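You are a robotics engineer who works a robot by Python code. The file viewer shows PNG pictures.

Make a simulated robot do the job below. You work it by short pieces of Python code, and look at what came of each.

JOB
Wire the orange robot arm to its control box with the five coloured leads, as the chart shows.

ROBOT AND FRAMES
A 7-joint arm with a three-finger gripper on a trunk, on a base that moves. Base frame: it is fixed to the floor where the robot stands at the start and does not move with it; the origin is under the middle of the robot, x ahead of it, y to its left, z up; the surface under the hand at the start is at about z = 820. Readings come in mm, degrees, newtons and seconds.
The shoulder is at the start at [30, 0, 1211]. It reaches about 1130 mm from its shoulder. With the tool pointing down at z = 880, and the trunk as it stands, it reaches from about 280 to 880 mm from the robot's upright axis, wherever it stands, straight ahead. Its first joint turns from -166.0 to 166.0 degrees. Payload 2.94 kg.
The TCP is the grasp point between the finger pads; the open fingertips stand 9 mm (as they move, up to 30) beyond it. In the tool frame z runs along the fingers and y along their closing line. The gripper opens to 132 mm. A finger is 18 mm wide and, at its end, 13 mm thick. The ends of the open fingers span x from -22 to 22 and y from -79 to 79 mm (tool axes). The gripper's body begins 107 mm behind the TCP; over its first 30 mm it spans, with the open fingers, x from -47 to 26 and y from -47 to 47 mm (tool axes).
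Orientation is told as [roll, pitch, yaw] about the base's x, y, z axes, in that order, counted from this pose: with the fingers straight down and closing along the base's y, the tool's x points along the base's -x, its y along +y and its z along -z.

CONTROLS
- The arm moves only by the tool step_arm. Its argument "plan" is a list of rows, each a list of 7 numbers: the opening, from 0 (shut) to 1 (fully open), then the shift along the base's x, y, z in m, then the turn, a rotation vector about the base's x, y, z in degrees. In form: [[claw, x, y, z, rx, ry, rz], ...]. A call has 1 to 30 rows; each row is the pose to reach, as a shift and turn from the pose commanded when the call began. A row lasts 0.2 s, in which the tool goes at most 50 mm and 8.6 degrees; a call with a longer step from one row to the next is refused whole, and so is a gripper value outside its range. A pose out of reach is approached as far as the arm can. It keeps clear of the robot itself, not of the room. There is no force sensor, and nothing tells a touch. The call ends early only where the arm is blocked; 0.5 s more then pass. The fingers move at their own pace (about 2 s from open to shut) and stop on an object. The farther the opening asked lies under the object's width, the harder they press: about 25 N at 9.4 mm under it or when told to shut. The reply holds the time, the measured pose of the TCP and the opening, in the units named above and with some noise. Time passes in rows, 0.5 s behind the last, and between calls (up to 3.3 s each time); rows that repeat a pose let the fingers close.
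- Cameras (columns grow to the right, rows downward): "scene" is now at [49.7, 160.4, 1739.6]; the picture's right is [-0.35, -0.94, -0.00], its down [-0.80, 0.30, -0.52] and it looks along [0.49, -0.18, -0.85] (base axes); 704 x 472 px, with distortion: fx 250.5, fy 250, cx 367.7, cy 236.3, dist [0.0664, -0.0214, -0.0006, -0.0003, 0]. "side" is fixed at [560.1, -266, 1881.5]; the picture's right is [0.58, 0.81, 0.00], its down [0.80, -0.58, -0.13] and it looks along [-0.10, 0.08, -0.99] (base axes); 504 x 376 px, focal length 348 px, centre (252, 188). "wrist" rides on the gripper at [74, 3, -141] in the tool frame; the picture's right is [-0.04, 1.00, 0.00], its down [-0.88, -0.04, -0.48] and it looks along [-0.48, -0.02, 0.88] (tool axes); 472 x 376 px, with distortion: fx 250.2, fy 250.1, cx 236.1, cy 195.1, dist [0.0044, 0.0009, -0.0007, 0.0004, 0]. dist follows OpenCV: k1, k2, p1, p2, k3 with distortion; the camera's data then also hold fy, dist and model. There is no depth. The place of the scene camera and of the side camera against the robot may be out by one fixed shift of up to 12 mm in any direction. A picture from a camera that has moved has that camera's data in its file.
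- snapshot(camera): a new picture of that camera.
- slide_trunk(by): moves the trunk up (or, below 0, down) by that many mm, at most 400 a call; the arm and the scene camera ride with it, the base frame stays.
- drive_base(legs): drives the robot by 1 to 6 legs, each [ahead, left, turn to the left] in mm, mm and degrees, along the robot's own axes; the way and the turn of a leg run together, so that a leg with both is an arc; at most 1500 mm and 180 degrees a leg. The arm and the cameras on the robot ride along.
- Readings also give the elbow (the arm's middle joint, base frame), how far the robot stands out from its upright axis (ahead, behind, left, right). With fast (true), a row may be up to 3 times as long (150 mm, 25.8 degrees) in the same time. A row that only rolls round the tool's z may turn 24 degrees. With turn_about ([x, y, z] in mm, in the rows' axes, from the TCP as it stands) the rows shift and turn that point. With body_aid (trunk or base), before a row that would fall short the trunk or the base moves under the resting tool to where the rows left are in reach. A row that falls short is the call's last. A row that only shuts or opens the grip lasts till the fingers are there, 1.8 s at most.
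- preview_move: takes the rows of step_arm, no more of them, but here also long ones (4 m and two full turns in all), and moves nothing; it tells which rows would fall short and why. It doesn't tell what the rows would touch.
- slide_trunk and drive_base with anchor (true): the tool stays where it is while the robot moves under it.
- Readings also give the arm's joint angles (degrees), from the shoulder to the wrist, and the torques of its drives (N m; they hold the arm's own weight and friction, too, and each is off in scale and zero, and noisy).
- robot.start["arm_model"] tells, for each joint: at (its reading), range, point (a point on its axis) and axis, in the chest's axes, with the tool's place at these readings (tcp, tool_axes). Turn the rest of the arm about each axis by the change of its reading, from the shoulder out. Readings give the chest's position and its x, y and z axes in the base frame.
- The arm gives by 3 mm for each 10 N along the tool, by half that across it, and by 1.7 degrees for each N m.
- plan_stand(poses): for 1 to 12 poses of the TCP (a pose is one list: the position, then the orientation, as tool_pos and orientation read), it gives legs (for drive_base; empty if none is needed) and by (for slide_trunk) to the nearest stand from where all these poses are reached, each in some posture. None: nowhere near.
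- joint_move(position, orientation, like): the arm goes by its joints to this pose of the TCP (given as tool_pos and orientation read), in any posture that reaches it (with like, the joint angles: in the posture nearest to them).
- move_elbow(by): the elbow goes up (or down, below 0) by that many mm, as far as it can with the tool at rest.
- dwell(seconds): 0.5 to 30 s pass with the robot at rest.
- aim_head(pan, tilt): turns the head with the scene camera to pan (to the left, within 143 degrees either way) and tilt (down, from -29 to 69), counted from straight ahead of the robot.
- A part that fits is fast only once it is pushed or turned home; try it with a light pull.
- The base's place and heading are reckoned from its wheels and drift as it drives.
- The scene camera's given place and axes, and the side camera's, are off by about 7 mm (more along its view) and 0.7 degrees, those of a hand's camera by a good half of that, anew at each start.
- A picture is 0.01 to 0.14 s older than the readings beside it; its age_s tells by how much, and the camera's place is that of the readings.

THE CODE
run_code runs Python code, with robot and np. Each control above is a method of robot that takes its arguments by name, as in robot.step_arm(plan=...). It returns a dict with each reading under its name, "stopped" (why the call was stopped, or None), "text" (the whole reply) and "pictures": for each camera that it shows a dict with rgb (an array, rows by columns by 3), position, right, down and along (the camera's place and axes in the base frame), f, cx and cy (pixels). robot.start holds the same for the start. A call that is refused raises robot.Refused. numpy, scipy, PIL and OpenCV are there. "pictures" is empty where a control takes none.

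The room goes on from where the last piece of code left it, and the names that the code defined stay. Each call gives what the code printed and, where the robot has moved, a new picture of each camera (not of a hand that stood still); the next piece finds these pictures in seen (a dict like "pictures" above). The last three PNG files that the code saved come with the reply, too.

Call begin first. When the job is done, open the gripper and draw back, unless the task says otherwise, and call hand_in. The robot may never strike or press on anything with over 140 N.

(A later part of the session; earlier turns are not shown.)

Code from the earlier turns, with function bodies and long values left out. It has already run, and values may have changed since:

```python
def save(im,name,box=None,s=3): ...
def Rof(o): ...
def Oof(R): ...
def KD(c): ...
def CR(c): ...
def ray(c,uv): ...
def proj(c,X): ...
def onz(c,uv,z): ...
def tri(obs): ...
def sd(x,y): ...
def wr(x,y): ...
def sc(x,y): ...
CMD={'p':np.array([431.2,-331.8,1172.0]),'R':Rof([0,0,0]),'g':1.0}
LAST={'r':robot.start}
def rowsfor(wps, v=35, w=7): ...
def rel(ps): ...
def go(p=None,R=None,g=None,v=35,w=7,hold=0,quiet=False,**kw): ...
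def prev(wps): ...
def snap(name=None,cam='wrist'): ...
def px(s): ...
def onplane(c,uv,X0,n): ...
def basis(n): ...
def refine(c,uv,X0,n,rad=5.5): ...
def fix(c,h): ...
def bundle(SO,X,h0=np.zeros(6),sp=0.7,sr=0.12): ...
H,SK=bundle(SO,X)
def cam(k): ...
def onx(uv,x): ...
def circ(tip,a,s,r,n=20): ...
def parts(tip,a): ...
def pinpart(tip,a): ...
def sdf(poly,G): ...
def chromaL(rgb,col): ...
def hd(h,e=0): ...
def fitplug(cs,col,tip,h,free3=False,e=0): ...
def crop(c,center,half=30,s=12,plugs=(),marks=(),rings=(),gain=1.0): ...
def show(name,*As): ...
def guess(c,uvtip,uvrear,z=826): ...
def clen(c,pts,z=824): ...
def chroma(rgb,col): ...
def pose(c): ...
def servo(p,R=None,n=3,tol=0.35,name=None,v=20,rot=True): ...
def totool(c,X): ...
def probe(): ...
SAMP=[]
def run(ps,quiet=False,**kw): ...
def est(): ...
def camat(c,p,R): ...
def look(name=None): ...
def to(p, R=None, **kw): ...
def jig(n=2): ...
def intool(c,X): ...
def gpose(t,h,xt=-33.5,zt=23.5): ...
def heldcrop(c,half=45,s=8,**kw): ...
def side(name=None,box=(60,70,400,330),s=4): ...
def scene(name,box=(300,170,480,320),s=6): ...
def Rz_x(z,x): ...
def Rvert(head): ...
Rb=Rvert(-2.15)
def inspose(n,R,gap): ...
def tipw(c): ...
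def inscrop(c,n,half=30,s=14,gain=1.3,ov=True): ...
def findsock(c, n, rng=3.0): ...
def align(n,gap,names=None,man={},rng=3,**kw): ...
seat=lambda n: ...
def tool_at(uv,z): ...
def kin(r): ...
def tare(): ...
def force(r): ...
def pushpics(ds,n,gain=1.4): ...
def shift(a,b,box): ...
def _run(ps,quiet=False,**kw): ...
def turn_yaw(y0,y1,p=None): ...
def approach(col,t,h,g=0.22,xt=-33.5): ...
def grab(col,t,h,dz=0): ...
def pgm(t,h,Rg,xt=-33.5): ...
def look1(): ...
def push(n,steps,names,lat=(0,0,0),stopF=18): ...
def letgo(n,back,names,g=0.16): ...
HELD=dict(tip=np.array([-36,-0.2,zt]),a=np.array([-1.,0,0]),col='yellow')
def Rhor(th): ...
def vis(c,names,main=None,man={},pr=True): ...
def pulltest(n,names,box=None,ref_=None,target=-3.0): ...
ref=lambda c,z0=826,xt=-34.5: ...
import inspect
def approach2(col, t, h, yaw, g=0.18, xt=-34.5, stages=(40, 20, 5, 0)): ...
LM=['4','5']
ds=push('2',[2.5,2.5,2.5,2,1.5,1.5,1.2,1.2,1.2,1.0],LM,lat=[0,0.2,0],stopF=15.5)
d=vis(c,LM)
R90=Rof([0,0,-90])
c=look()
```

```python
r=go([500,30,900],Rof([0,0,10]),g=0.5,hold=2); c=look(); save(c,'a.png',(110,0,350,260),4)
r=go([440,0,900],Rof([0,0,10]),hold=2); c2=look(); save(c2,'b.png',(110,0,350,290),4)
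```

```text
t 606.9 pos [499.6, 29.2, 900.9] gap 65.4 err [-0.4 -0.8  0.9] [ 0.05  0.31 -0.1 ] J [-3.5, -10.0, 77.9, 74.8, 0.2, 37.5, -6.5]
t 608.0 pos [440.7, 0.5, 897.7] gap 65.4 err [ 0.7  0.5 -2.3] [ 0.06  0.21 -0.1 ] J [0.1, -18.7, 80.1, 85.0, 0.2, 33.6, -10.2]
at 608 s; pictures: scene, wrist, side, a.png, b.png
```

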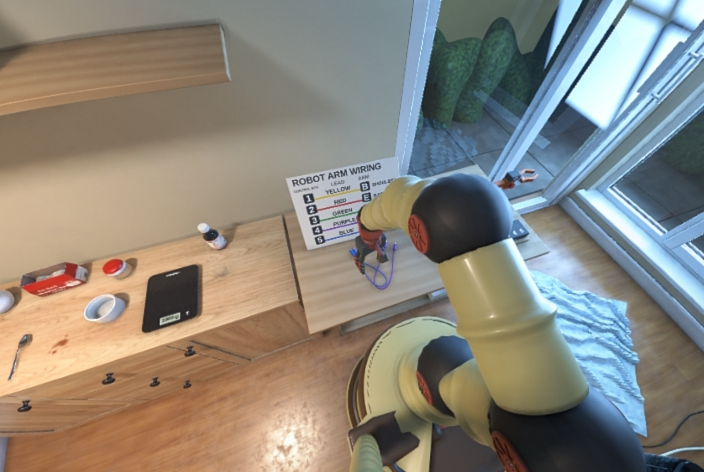

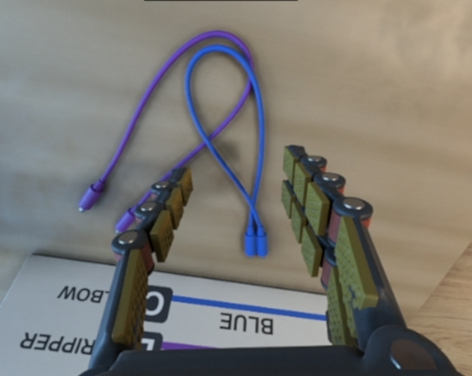

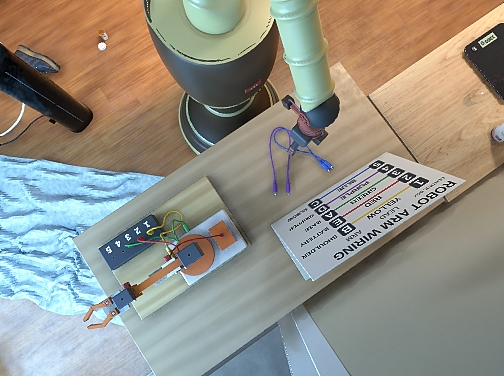

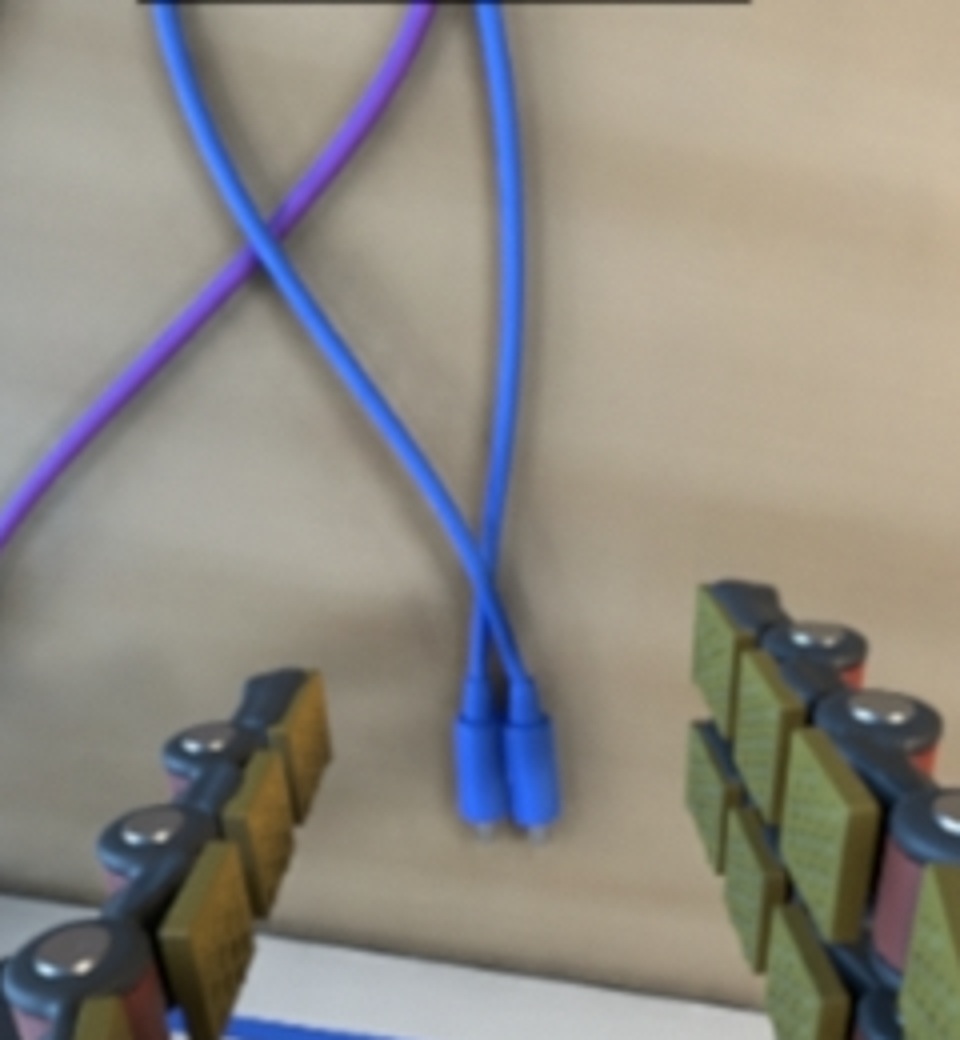

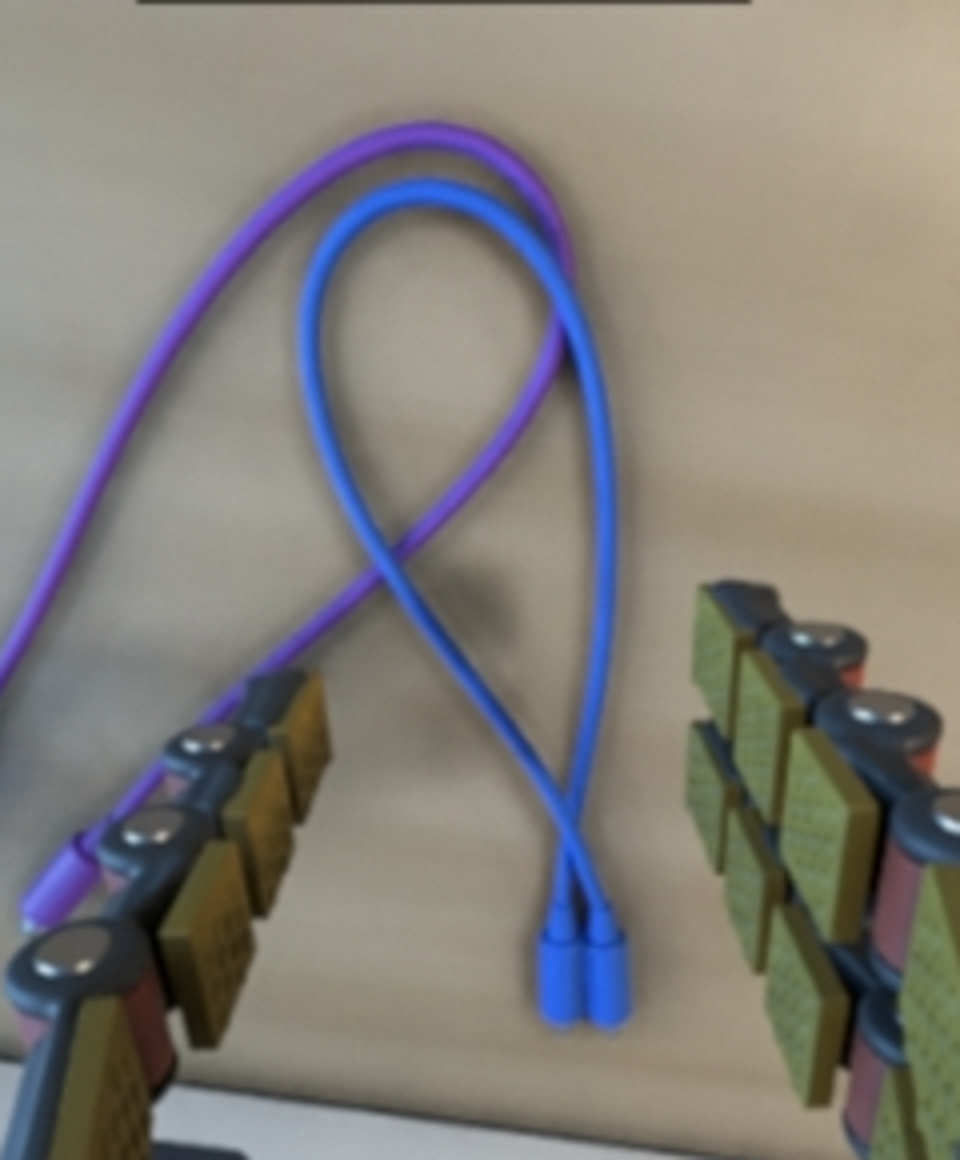

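```python
def bp(x,y): return (110+x/4-.5,y/4-.5)
pts=[(598,905),(570,830),(525,765),(480,700),(435,635),(390,565),(345,475),(315,385),(308,320),(320,255),(365,205),(425,187),(485,203),(540,255),(575,320),(597,400),(607,480),(606,580),(598,690),(580,790),(563,900)]
W=np.array([onz(c2,bp(*p),825) for p in pts]); print(W[:,:2].round(1).tolist()); print('len',np.linalg.norm(np.diff(W,axis=0),axis=1).sum())
# height of the top leg by two views: crossing points
def ap(x,y): return (110+x/4-.5,y/4-.5)
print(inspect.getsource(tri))
print(tri([c,c2],[ap(268,243),bp(390,565)]) )
print(tri([c,c2],[ap(484,590),bp(570,828)]) )
```

```text
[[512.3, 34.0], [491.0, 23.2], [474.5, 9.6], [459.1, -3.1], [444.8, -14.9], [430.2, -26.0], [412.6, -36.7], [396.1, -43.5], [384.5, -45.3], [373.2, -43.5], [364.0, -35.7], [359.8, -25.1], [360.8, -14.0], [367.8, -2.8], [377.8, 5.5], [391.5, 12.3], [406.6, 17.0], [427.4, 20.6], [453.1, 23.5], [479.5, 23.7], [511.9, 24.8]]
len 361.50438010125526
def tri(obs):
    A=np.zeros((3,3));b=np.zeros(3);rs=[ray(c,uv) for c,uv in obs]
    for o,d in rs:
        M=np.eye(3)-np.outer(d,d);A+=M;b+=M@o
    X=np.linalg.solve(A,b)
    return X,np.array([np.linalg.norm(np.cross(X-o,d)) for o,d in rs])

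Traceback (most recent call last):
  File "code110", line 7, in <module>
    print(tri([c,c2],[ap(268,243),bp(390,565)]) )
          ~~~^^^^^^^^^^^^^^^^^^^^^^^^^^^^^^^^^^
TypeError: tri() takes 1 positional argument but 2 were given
at 608 s; pictures: none, as the robot has not moved
```

```python
print(tri([(c,ap(268,243)),(c2,bp(390,565))]),tri([(c,ap(484,590)),(c2,bp(570,828))]))
R39=Rof([0,0,39])
go([452,-9,885],R39,g=0.1,hold=4,quiet=True); look(); to([452.3,-8.7,862],R39,v=8); c=look()
show('a.png',crop(c,(236,170),half=70,s=7,marks=[c['P']*[1,1,0]+[0,0,825]]))
```

```text
(array([431.34, -26.03, 820.81]), array([0.34, 0.34])) (array([494.36,  23.9 , 818.42]), array([0.24, 0.24]))
at 611 s; pictures: scene, wrist, side, a.png
```

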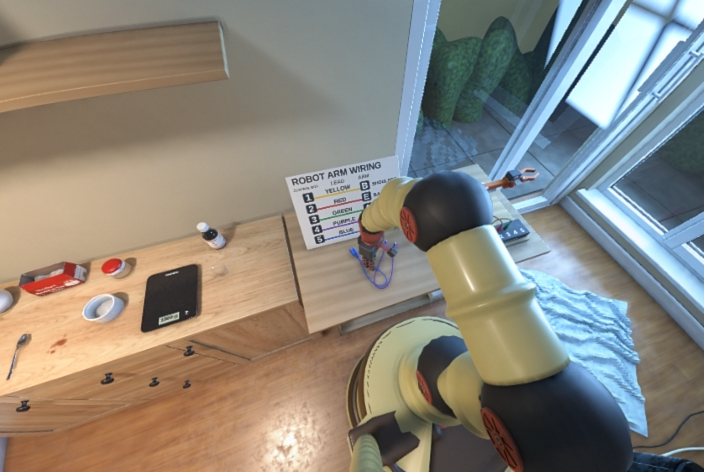

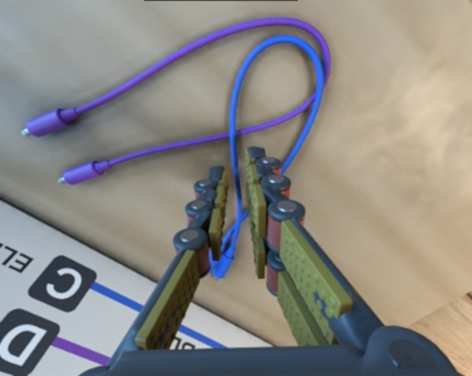

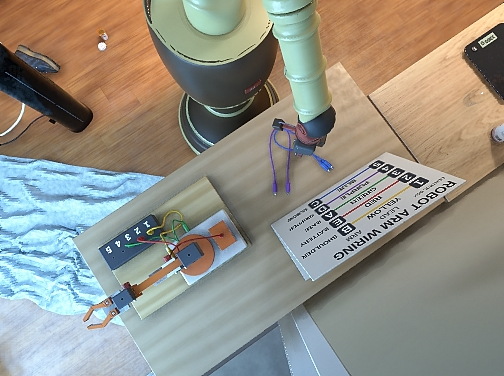

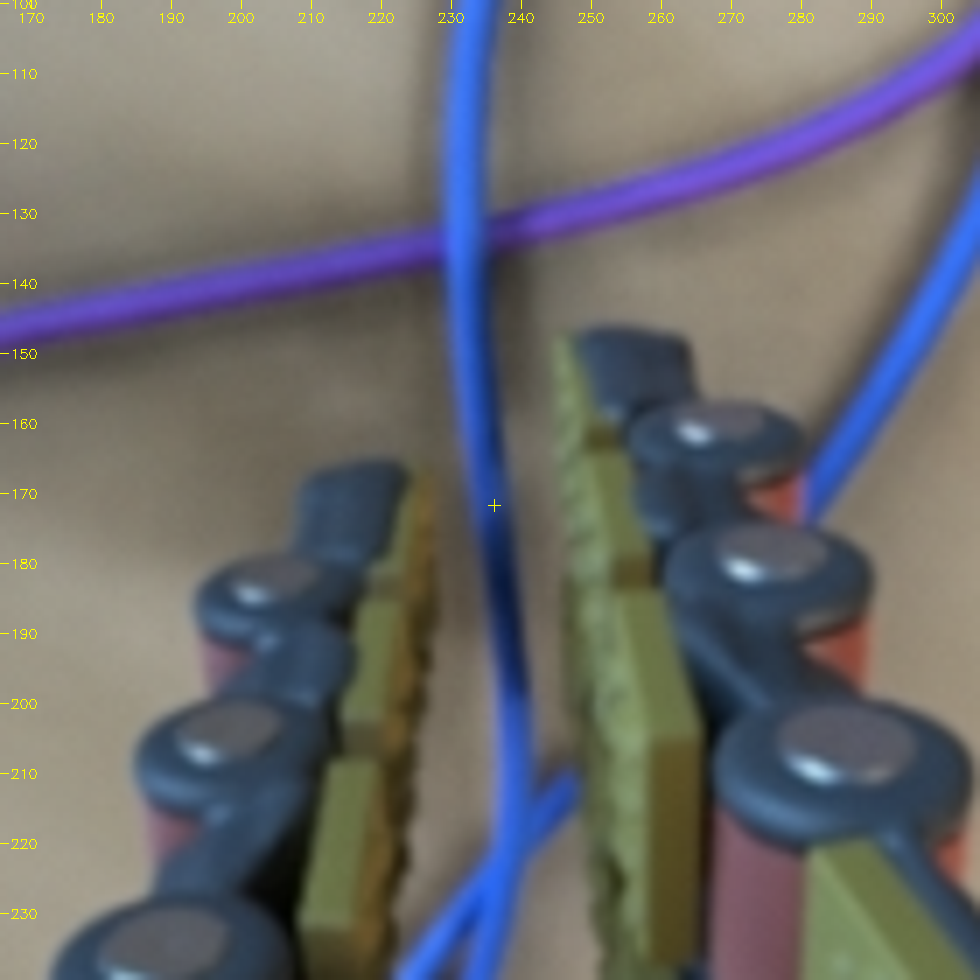

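```python
to([452.3,-8.7,850],R39,v=4); c=look(); print(c['P'])
go(g=0.01,hold=4); 
r=go(CMD['p']+[0,0,45],v=8,hold=2); c=look(); save(c,'a.png',None,2); scene('b.png',box=(330,220,420,300),s=10); side('c.png',box=(230,90,380,220),s=7)
```

```text
[452.91  -8.42 849.38]
t 613.7 pos [451.7, -9.2, 850.2] gap 2.5 err [-3.25  0.63  2.05] [-0.06  0.08  0.1 ] J [1.2, -11.6, 81.8, 80.3, -0.1, 29.3, -40.2]
t 615.4 pos [453.9, -10.1, 895.8] gap 2.5 err [-1.05 -0.27  2.65] [-0.06  0.08  0.1 ] J [1.3, -16.2, 78.4, 83.9, -0.1, 33.7, -40.3]
at 615 s; pictures: scene, wrist, side, a.png, b.png, c.png
```

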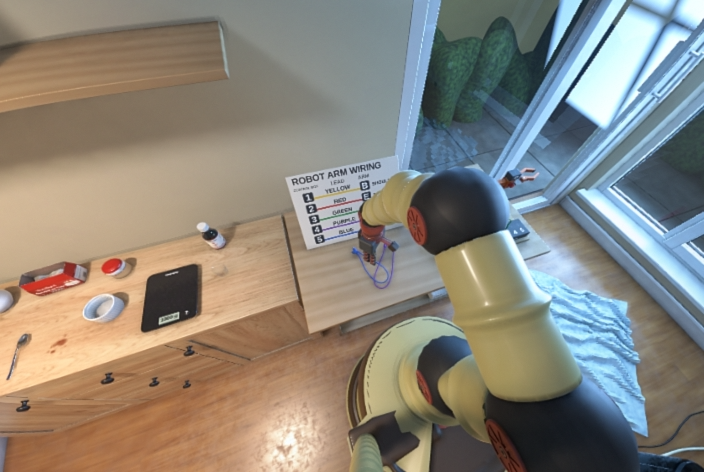

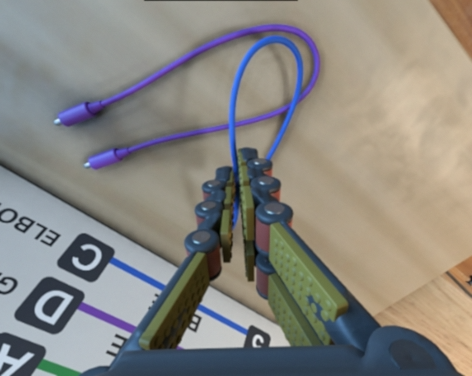

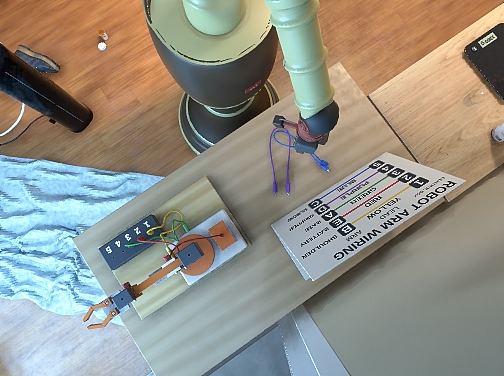

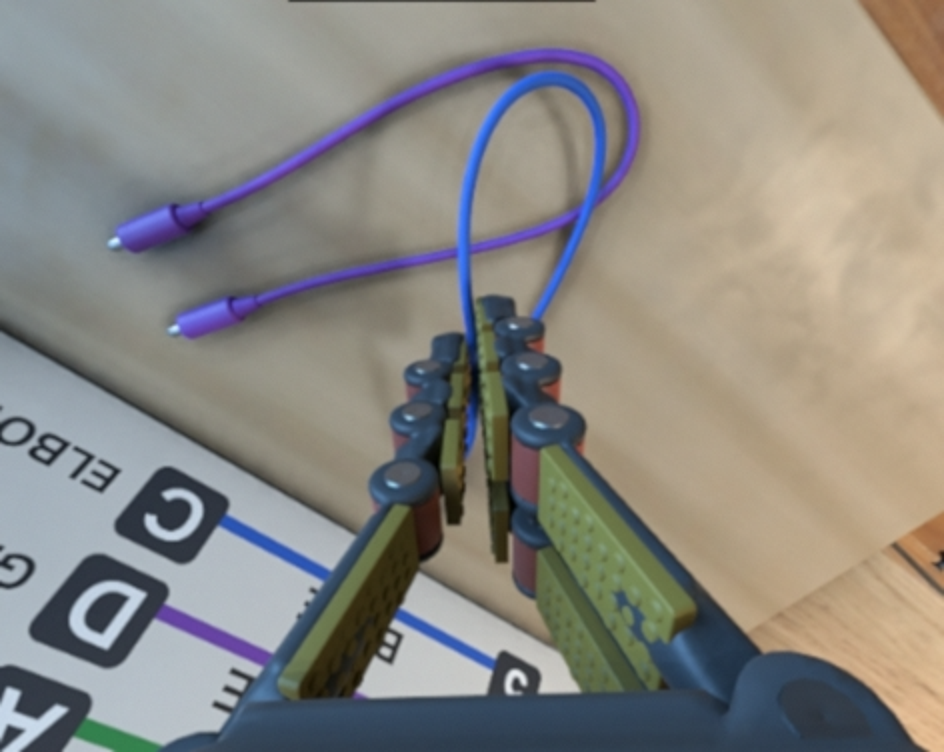

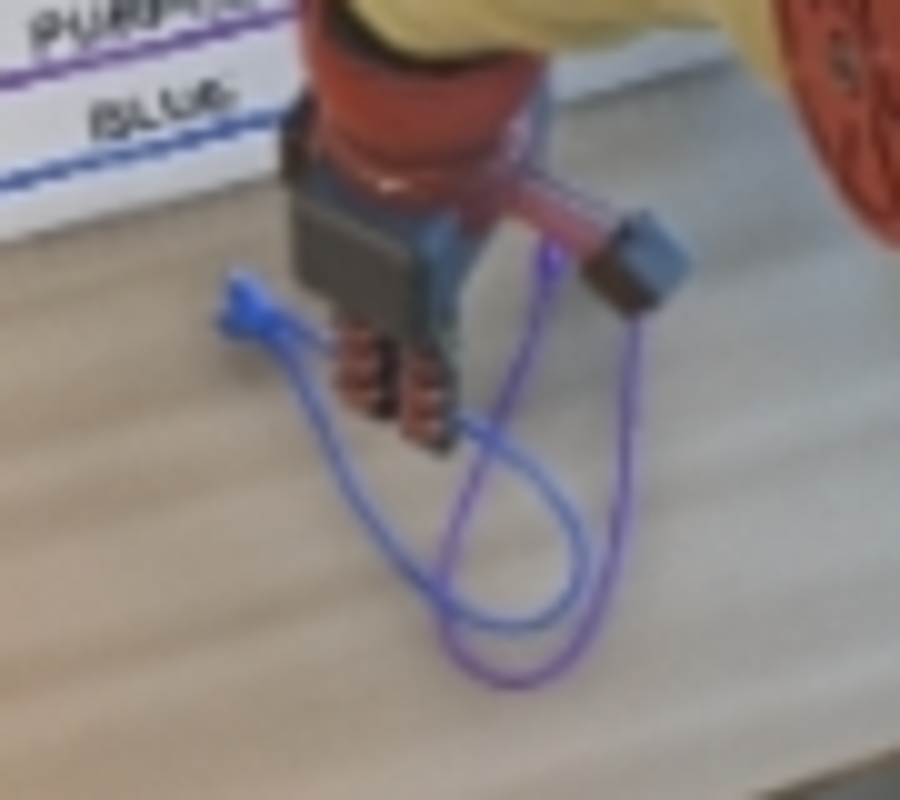

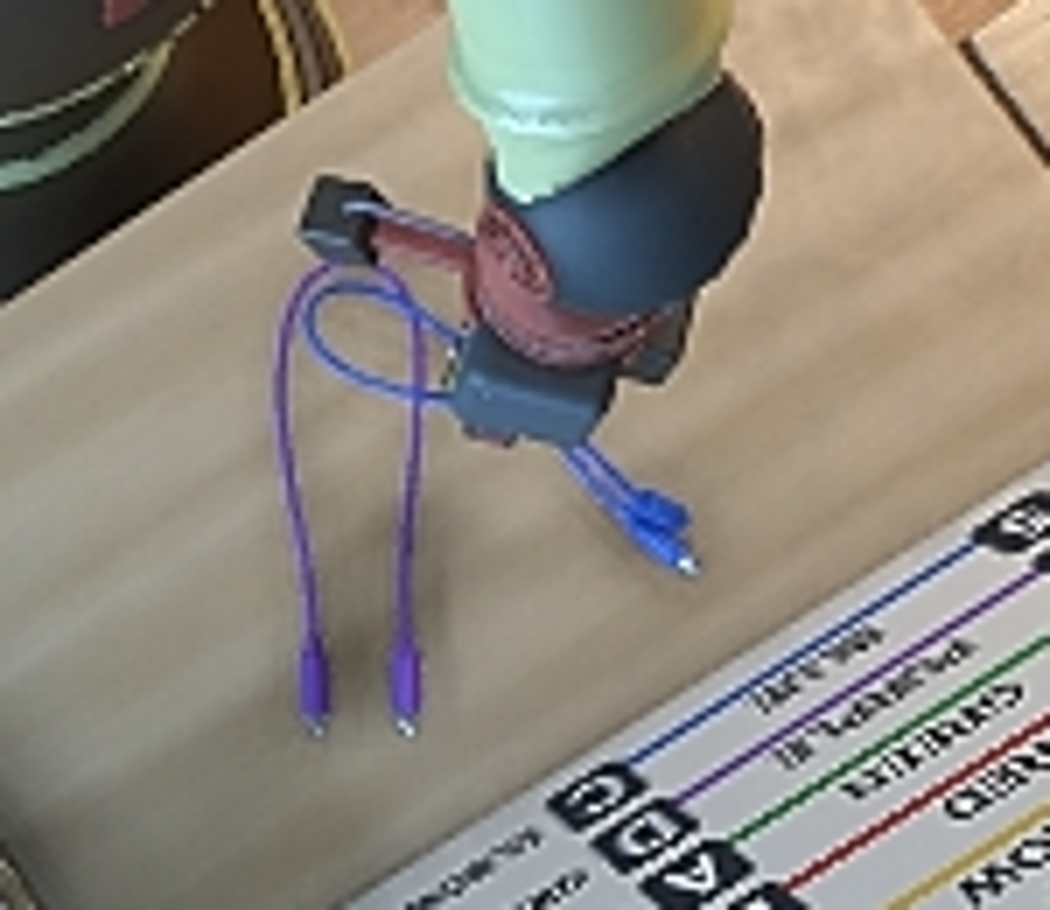

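```python
go(CMD['p']+[0,0,45],v=8,hold=3,quiet=True); ca=robot.snapshot(camera='side')['pictures']['side']
go(CMD['p']+[0,-15,0],Rof([0,0,5]),v=8,w=3,hold=3,quiet=True); cb=robot.snapshot(camera='side')['pictures']['side']
show('c.png',crop(ca,(305,160),half=50,s=7),crop(cb,(305,160),half=50,s=7)); scene('b.png',box=(330,220,420,300),s=10)
```

```text
at 621 s; pictures: scene, wrist, side, c.png, b.png
```

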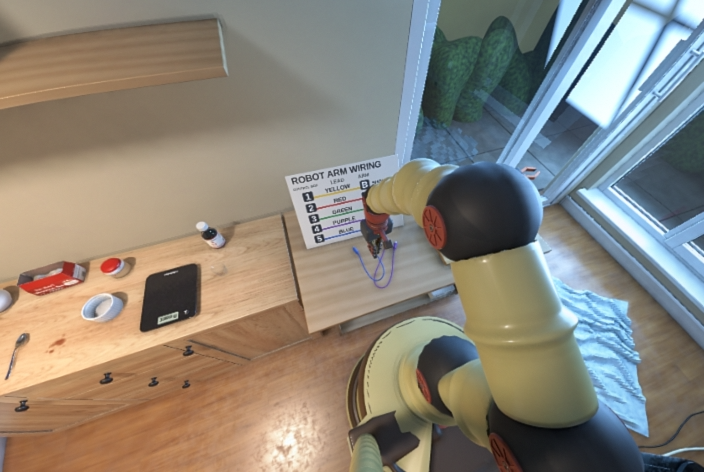

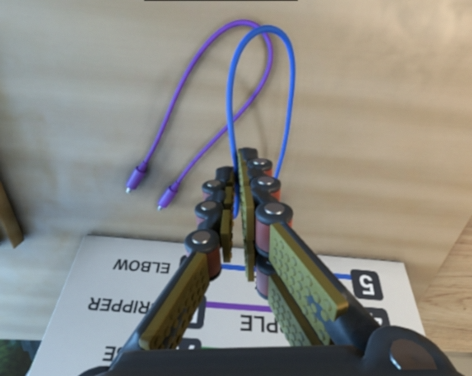

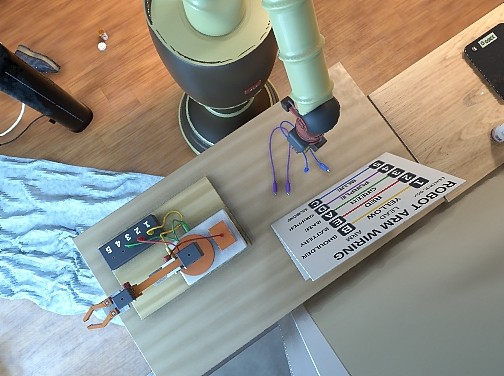

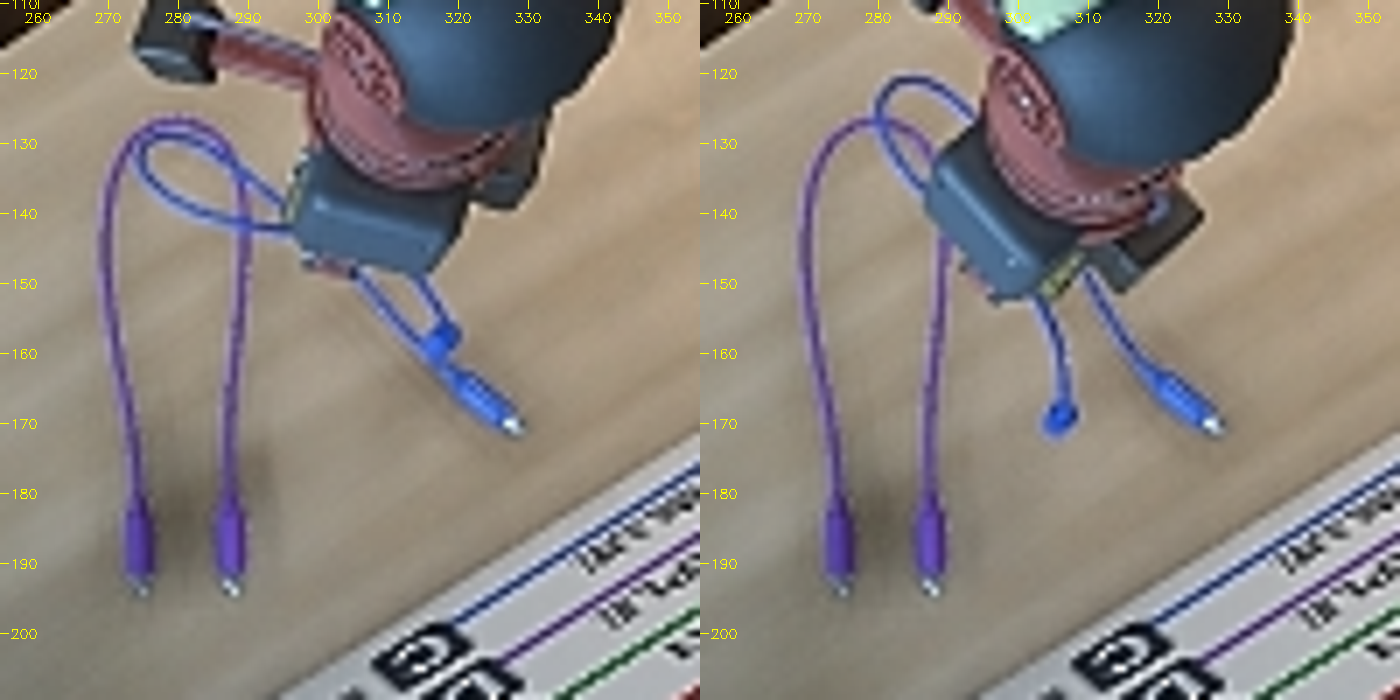

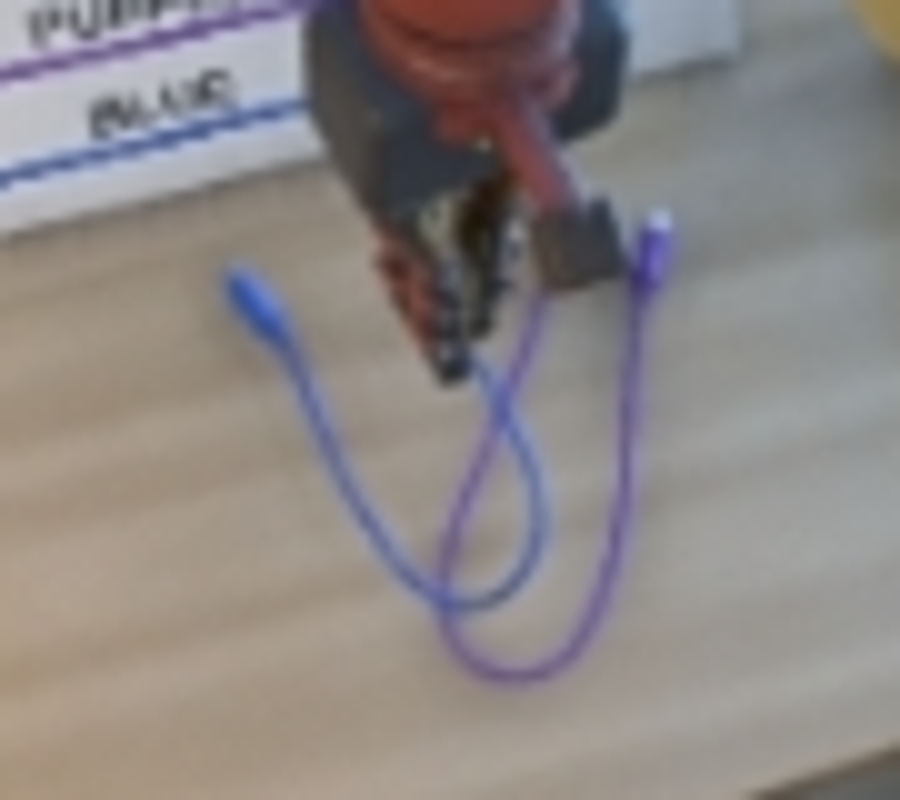

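```python
R5=Rof([0,0,-3])
go([480,-25,950],R5,v=8,hold=3,quiet=True); go([475,-25,932],R5,v=5,hold=1,quiet=True)
go([445,-24,900],R5,v=6,quiet=True); go([425,-22,858],R5,v=6,hold=2,quiet=True)
go(g=0.12,hold=2,quiet=True); go([425,-22,910],v=12,quiet=True); go([490,10,915],Rof([0,0,10]),g=0.3,hold=3,quiet=True)
c=look(); save(c,'a.png',None,2.5); side('c.png',box=(230,90,380,220),s=7)
```

```text
at 632 s; pictures: scene, wrist, side, a.png, c.png
```

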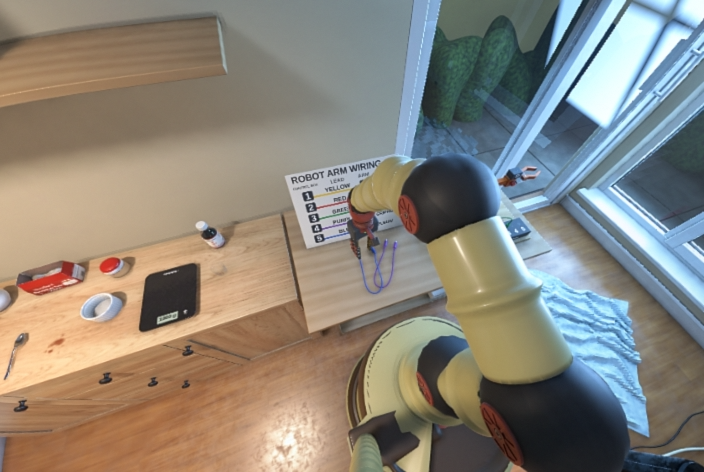

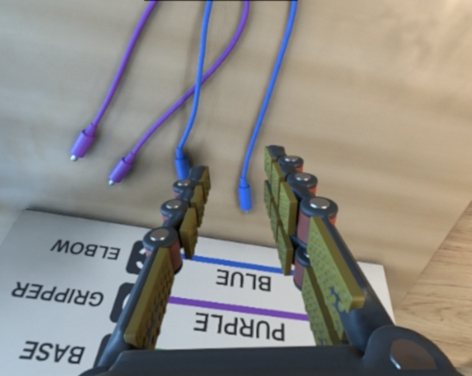

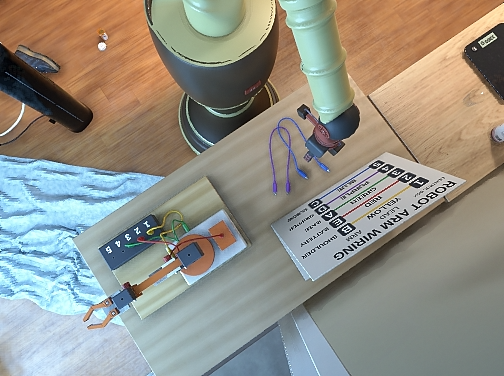

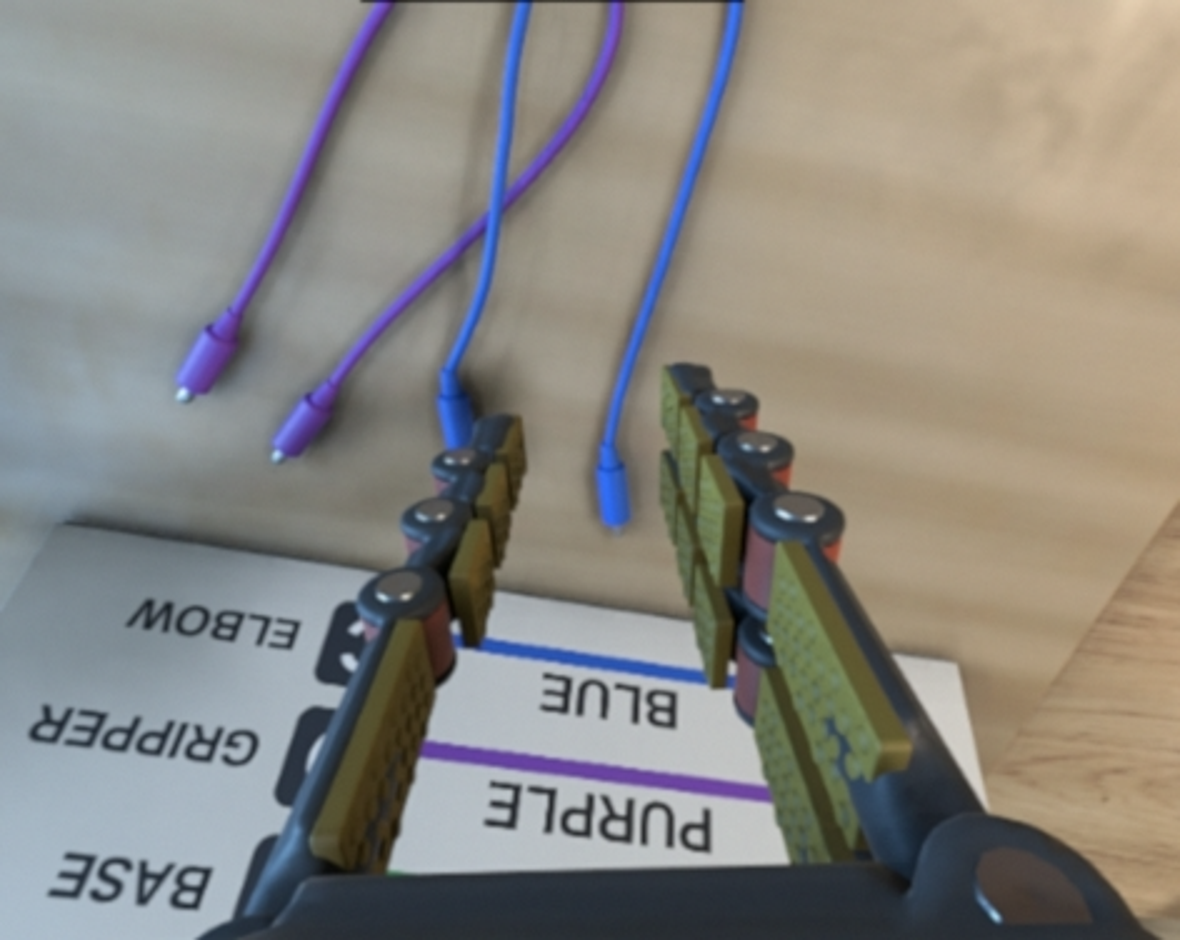

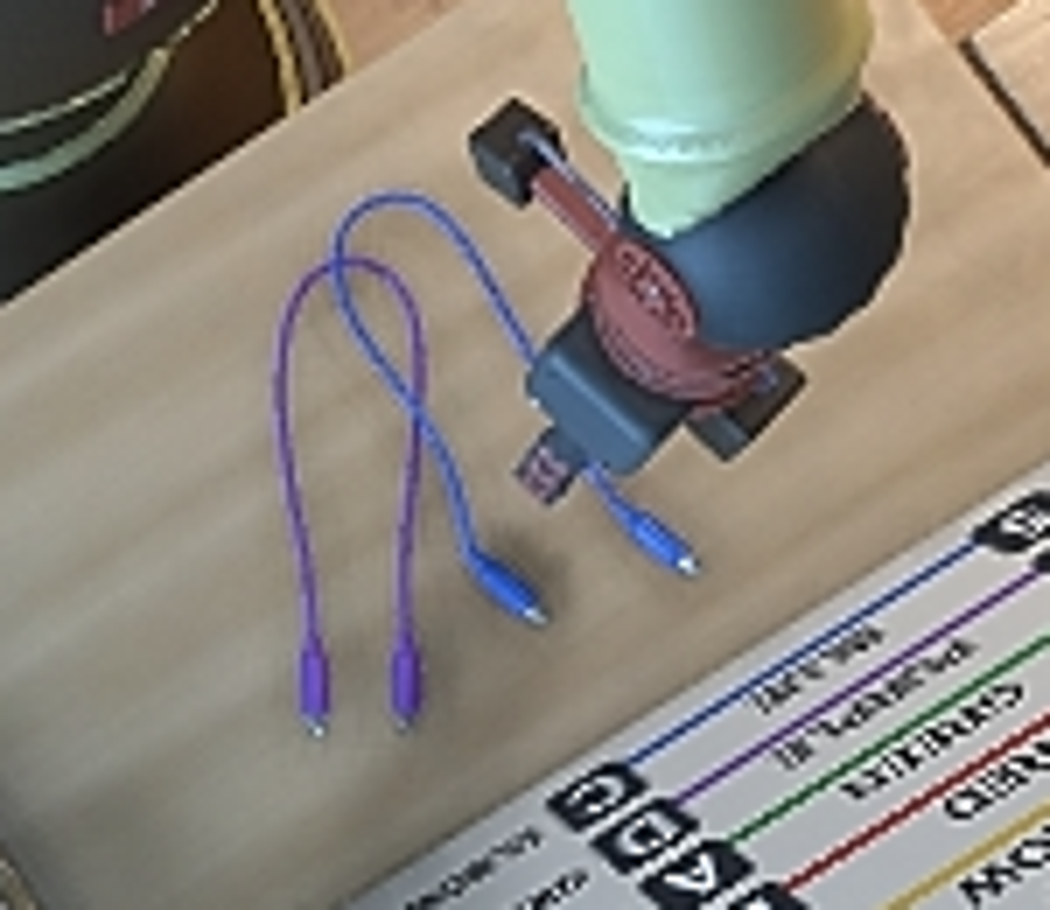

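```python
t,h=guess(c,(246.3,213),(243.8,184)); print(t,h); t,h,_=fitplug([c],'blue',t,h)
tb,hb,c=approach('blue',t,h,g=0.2,xt=-34.5)
```

```text
[555.94  30.51 826.  ] 12.769006666706284
fit blue [557.79  30.24 826.  ] head 12.0  rms 0.28
fit blue [557.82  30.14 826.  ] head 12.1  rms 0.28
fit blue [557.62  30.04 826.  ] head 12.2  rms 0.32
fit blue [556.24  30.86 826.  ] head 12.7  rms 0.30
in tool [-33.81   1.03  23.02]
at 636 s; pictures: scene, wrist, side, a.png
```

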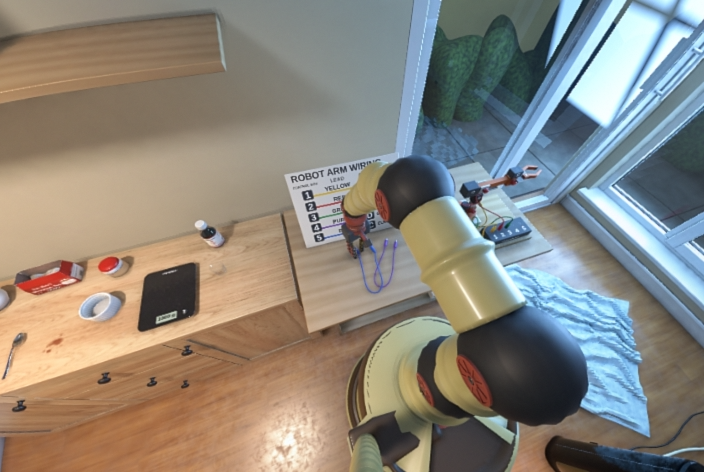

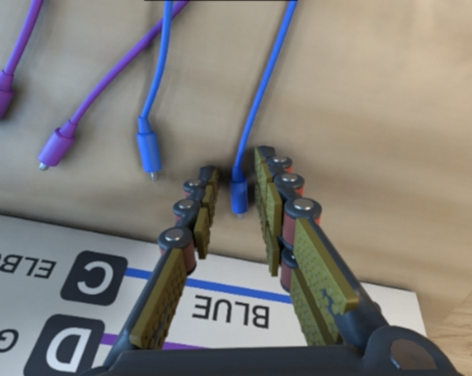

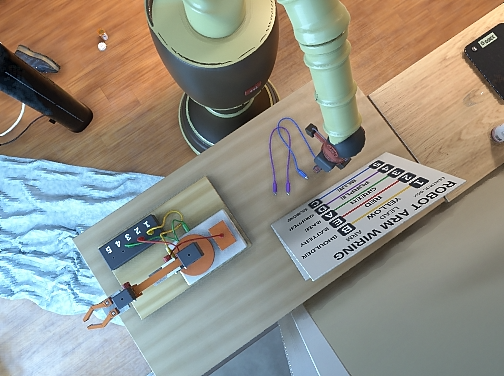

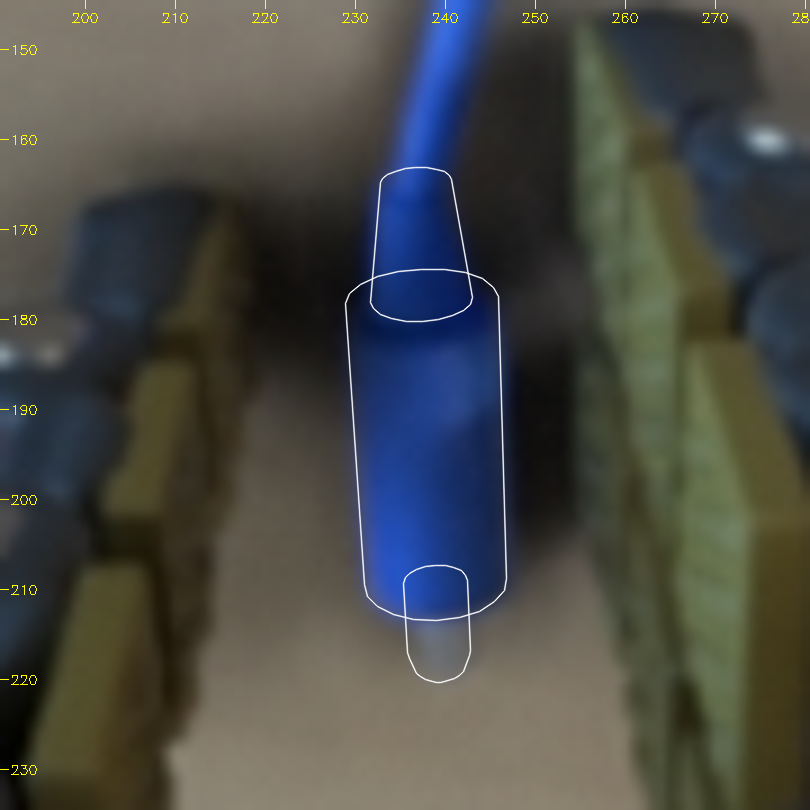

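```python
c=grab('blue',tb,hb); print(LAST['r']['finger_gap'])
go(CMD['p']+[-10,0,50],v=10,hold=1,quiet=True); c2=look(); print(LAST['r']['finger_gap'])
show('a.png',heldcrop(c),heldcrop(c2))
```

```text
t 638.4 pos [524.2, 22.8, 849.2] gap 11.1 err [-2.81  2.27  0.22] [-0.29 -0.06  0.26] J [-2.7, -0.3, 73.3, 73.1, -0.5, 33.6, -9.4]
held [-33.4   -0.2   23.15]
11.1
11.1
at 640 s; pictures: scene, wrist, side, a.png
```

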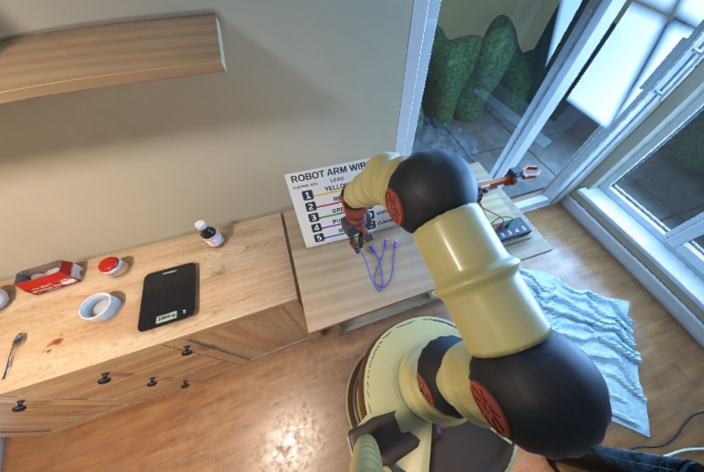

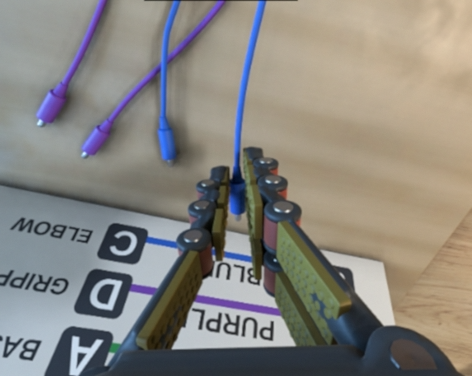

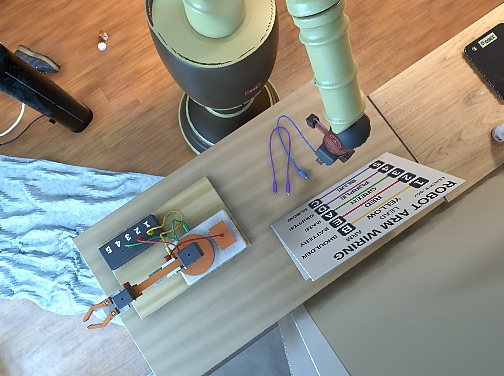

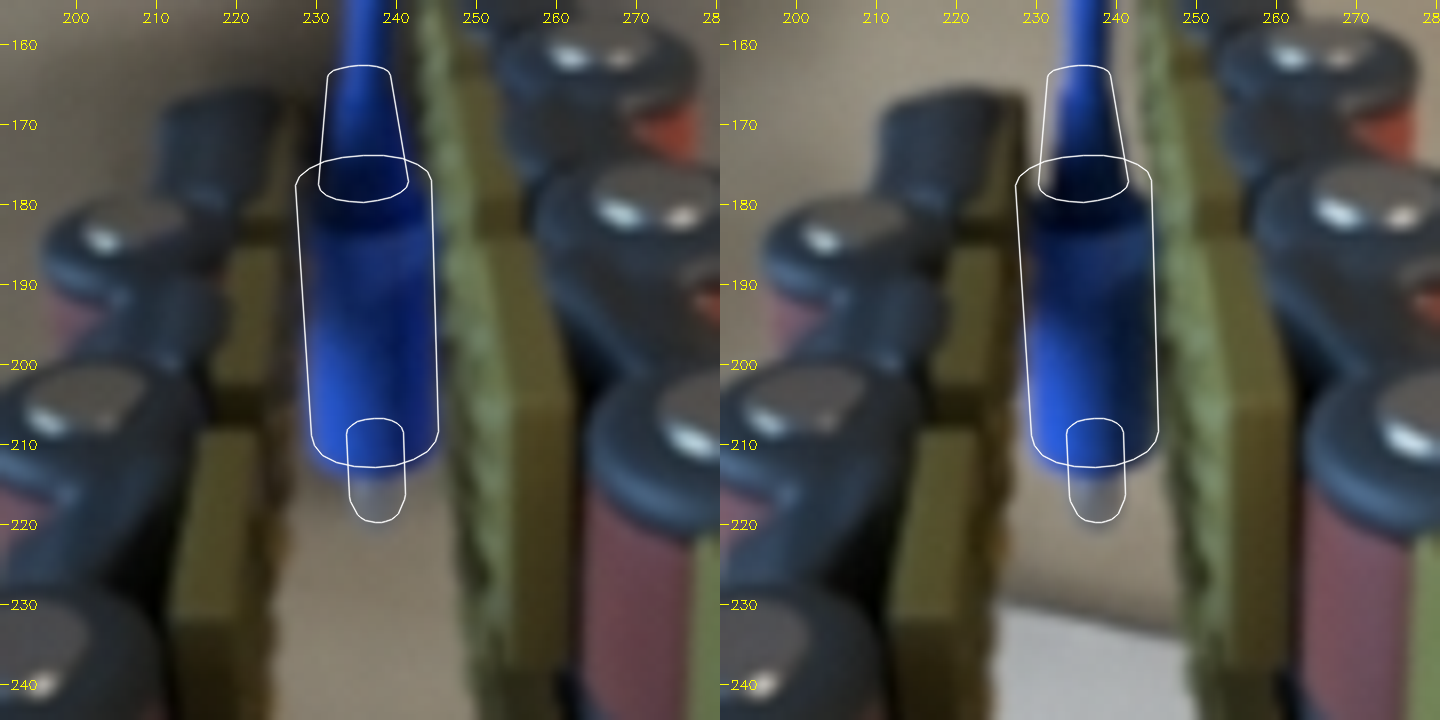

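```python
HELD['tip']=np.array([-34.7,-0.2,23.4])
r=prev([([480,-10,1000],Rof([0,0,0])),([480,-30,1150],Rof([0,0,-30])),([480,-60,1290],Rof([0,0,-60])),([375,-345,1290],R90),([375,-350,1240],R90),([372,-450,1185],R90),([368,-540,1100],R90),([360,-620,1010],Rb),(inspose('5',Rb,0),Rb)])
```

```text
would fall short: row 8, 9 (row 8: joint 3, 5 at its end (1 is at the shoulder); short by 48.0 mm and 99.0 degrees; another posture of the arm reaches the last pose; with body_aid the robot looks for a place from which the rows are in reach)
at 640 s; pictures: scene, wrist, side
```

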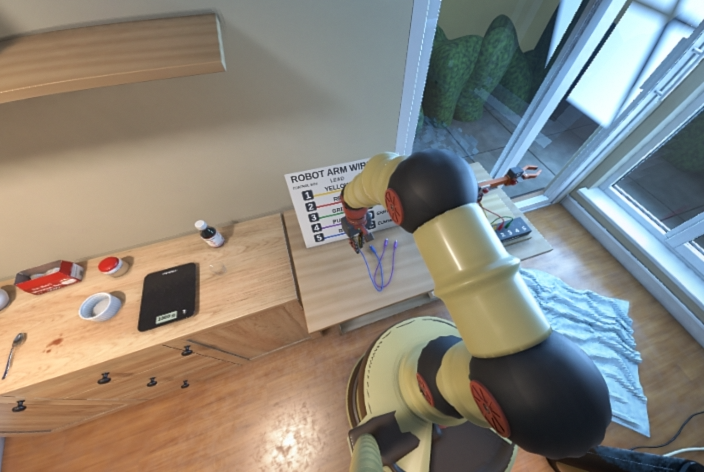

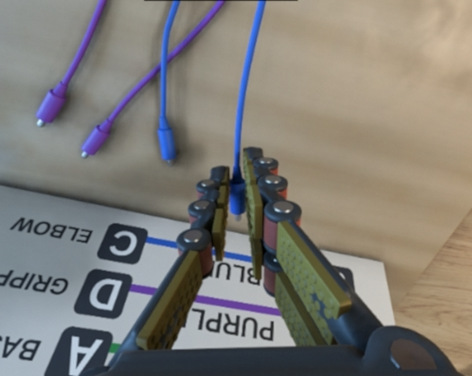

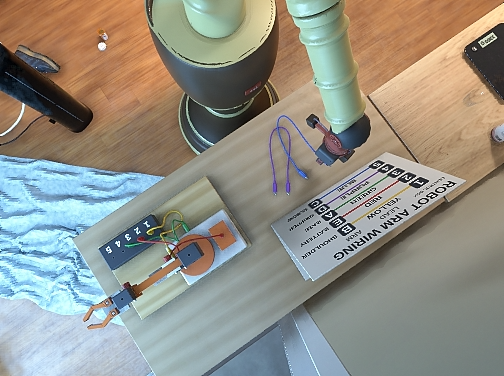

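```python
go([480,-10,1000],Rof([0,0,0]),v=15,quiet=True); go([490,-25,1150],Rof([0,0,-20]),v=15,quiet=True); r=go([510,-50,1270],Rof([0,0,-45]),v=12,hold=5)
side('c.png',box=(200,60,400,240),s=5); scene('b.png',box=(320,150,450,300),s=6)
```

```text
t 648.4 pos [508.3, -47.0, 1271.1] gap 11.1 err [-1.7  3.   1.1] [-0.14  0.14  0.  ] J [5.8, -18.4, 43.9, 76.5, -0.1, 78.0, 39.3]
at 649 s; pictures: scene, wrist, side, c.png, b.png
```

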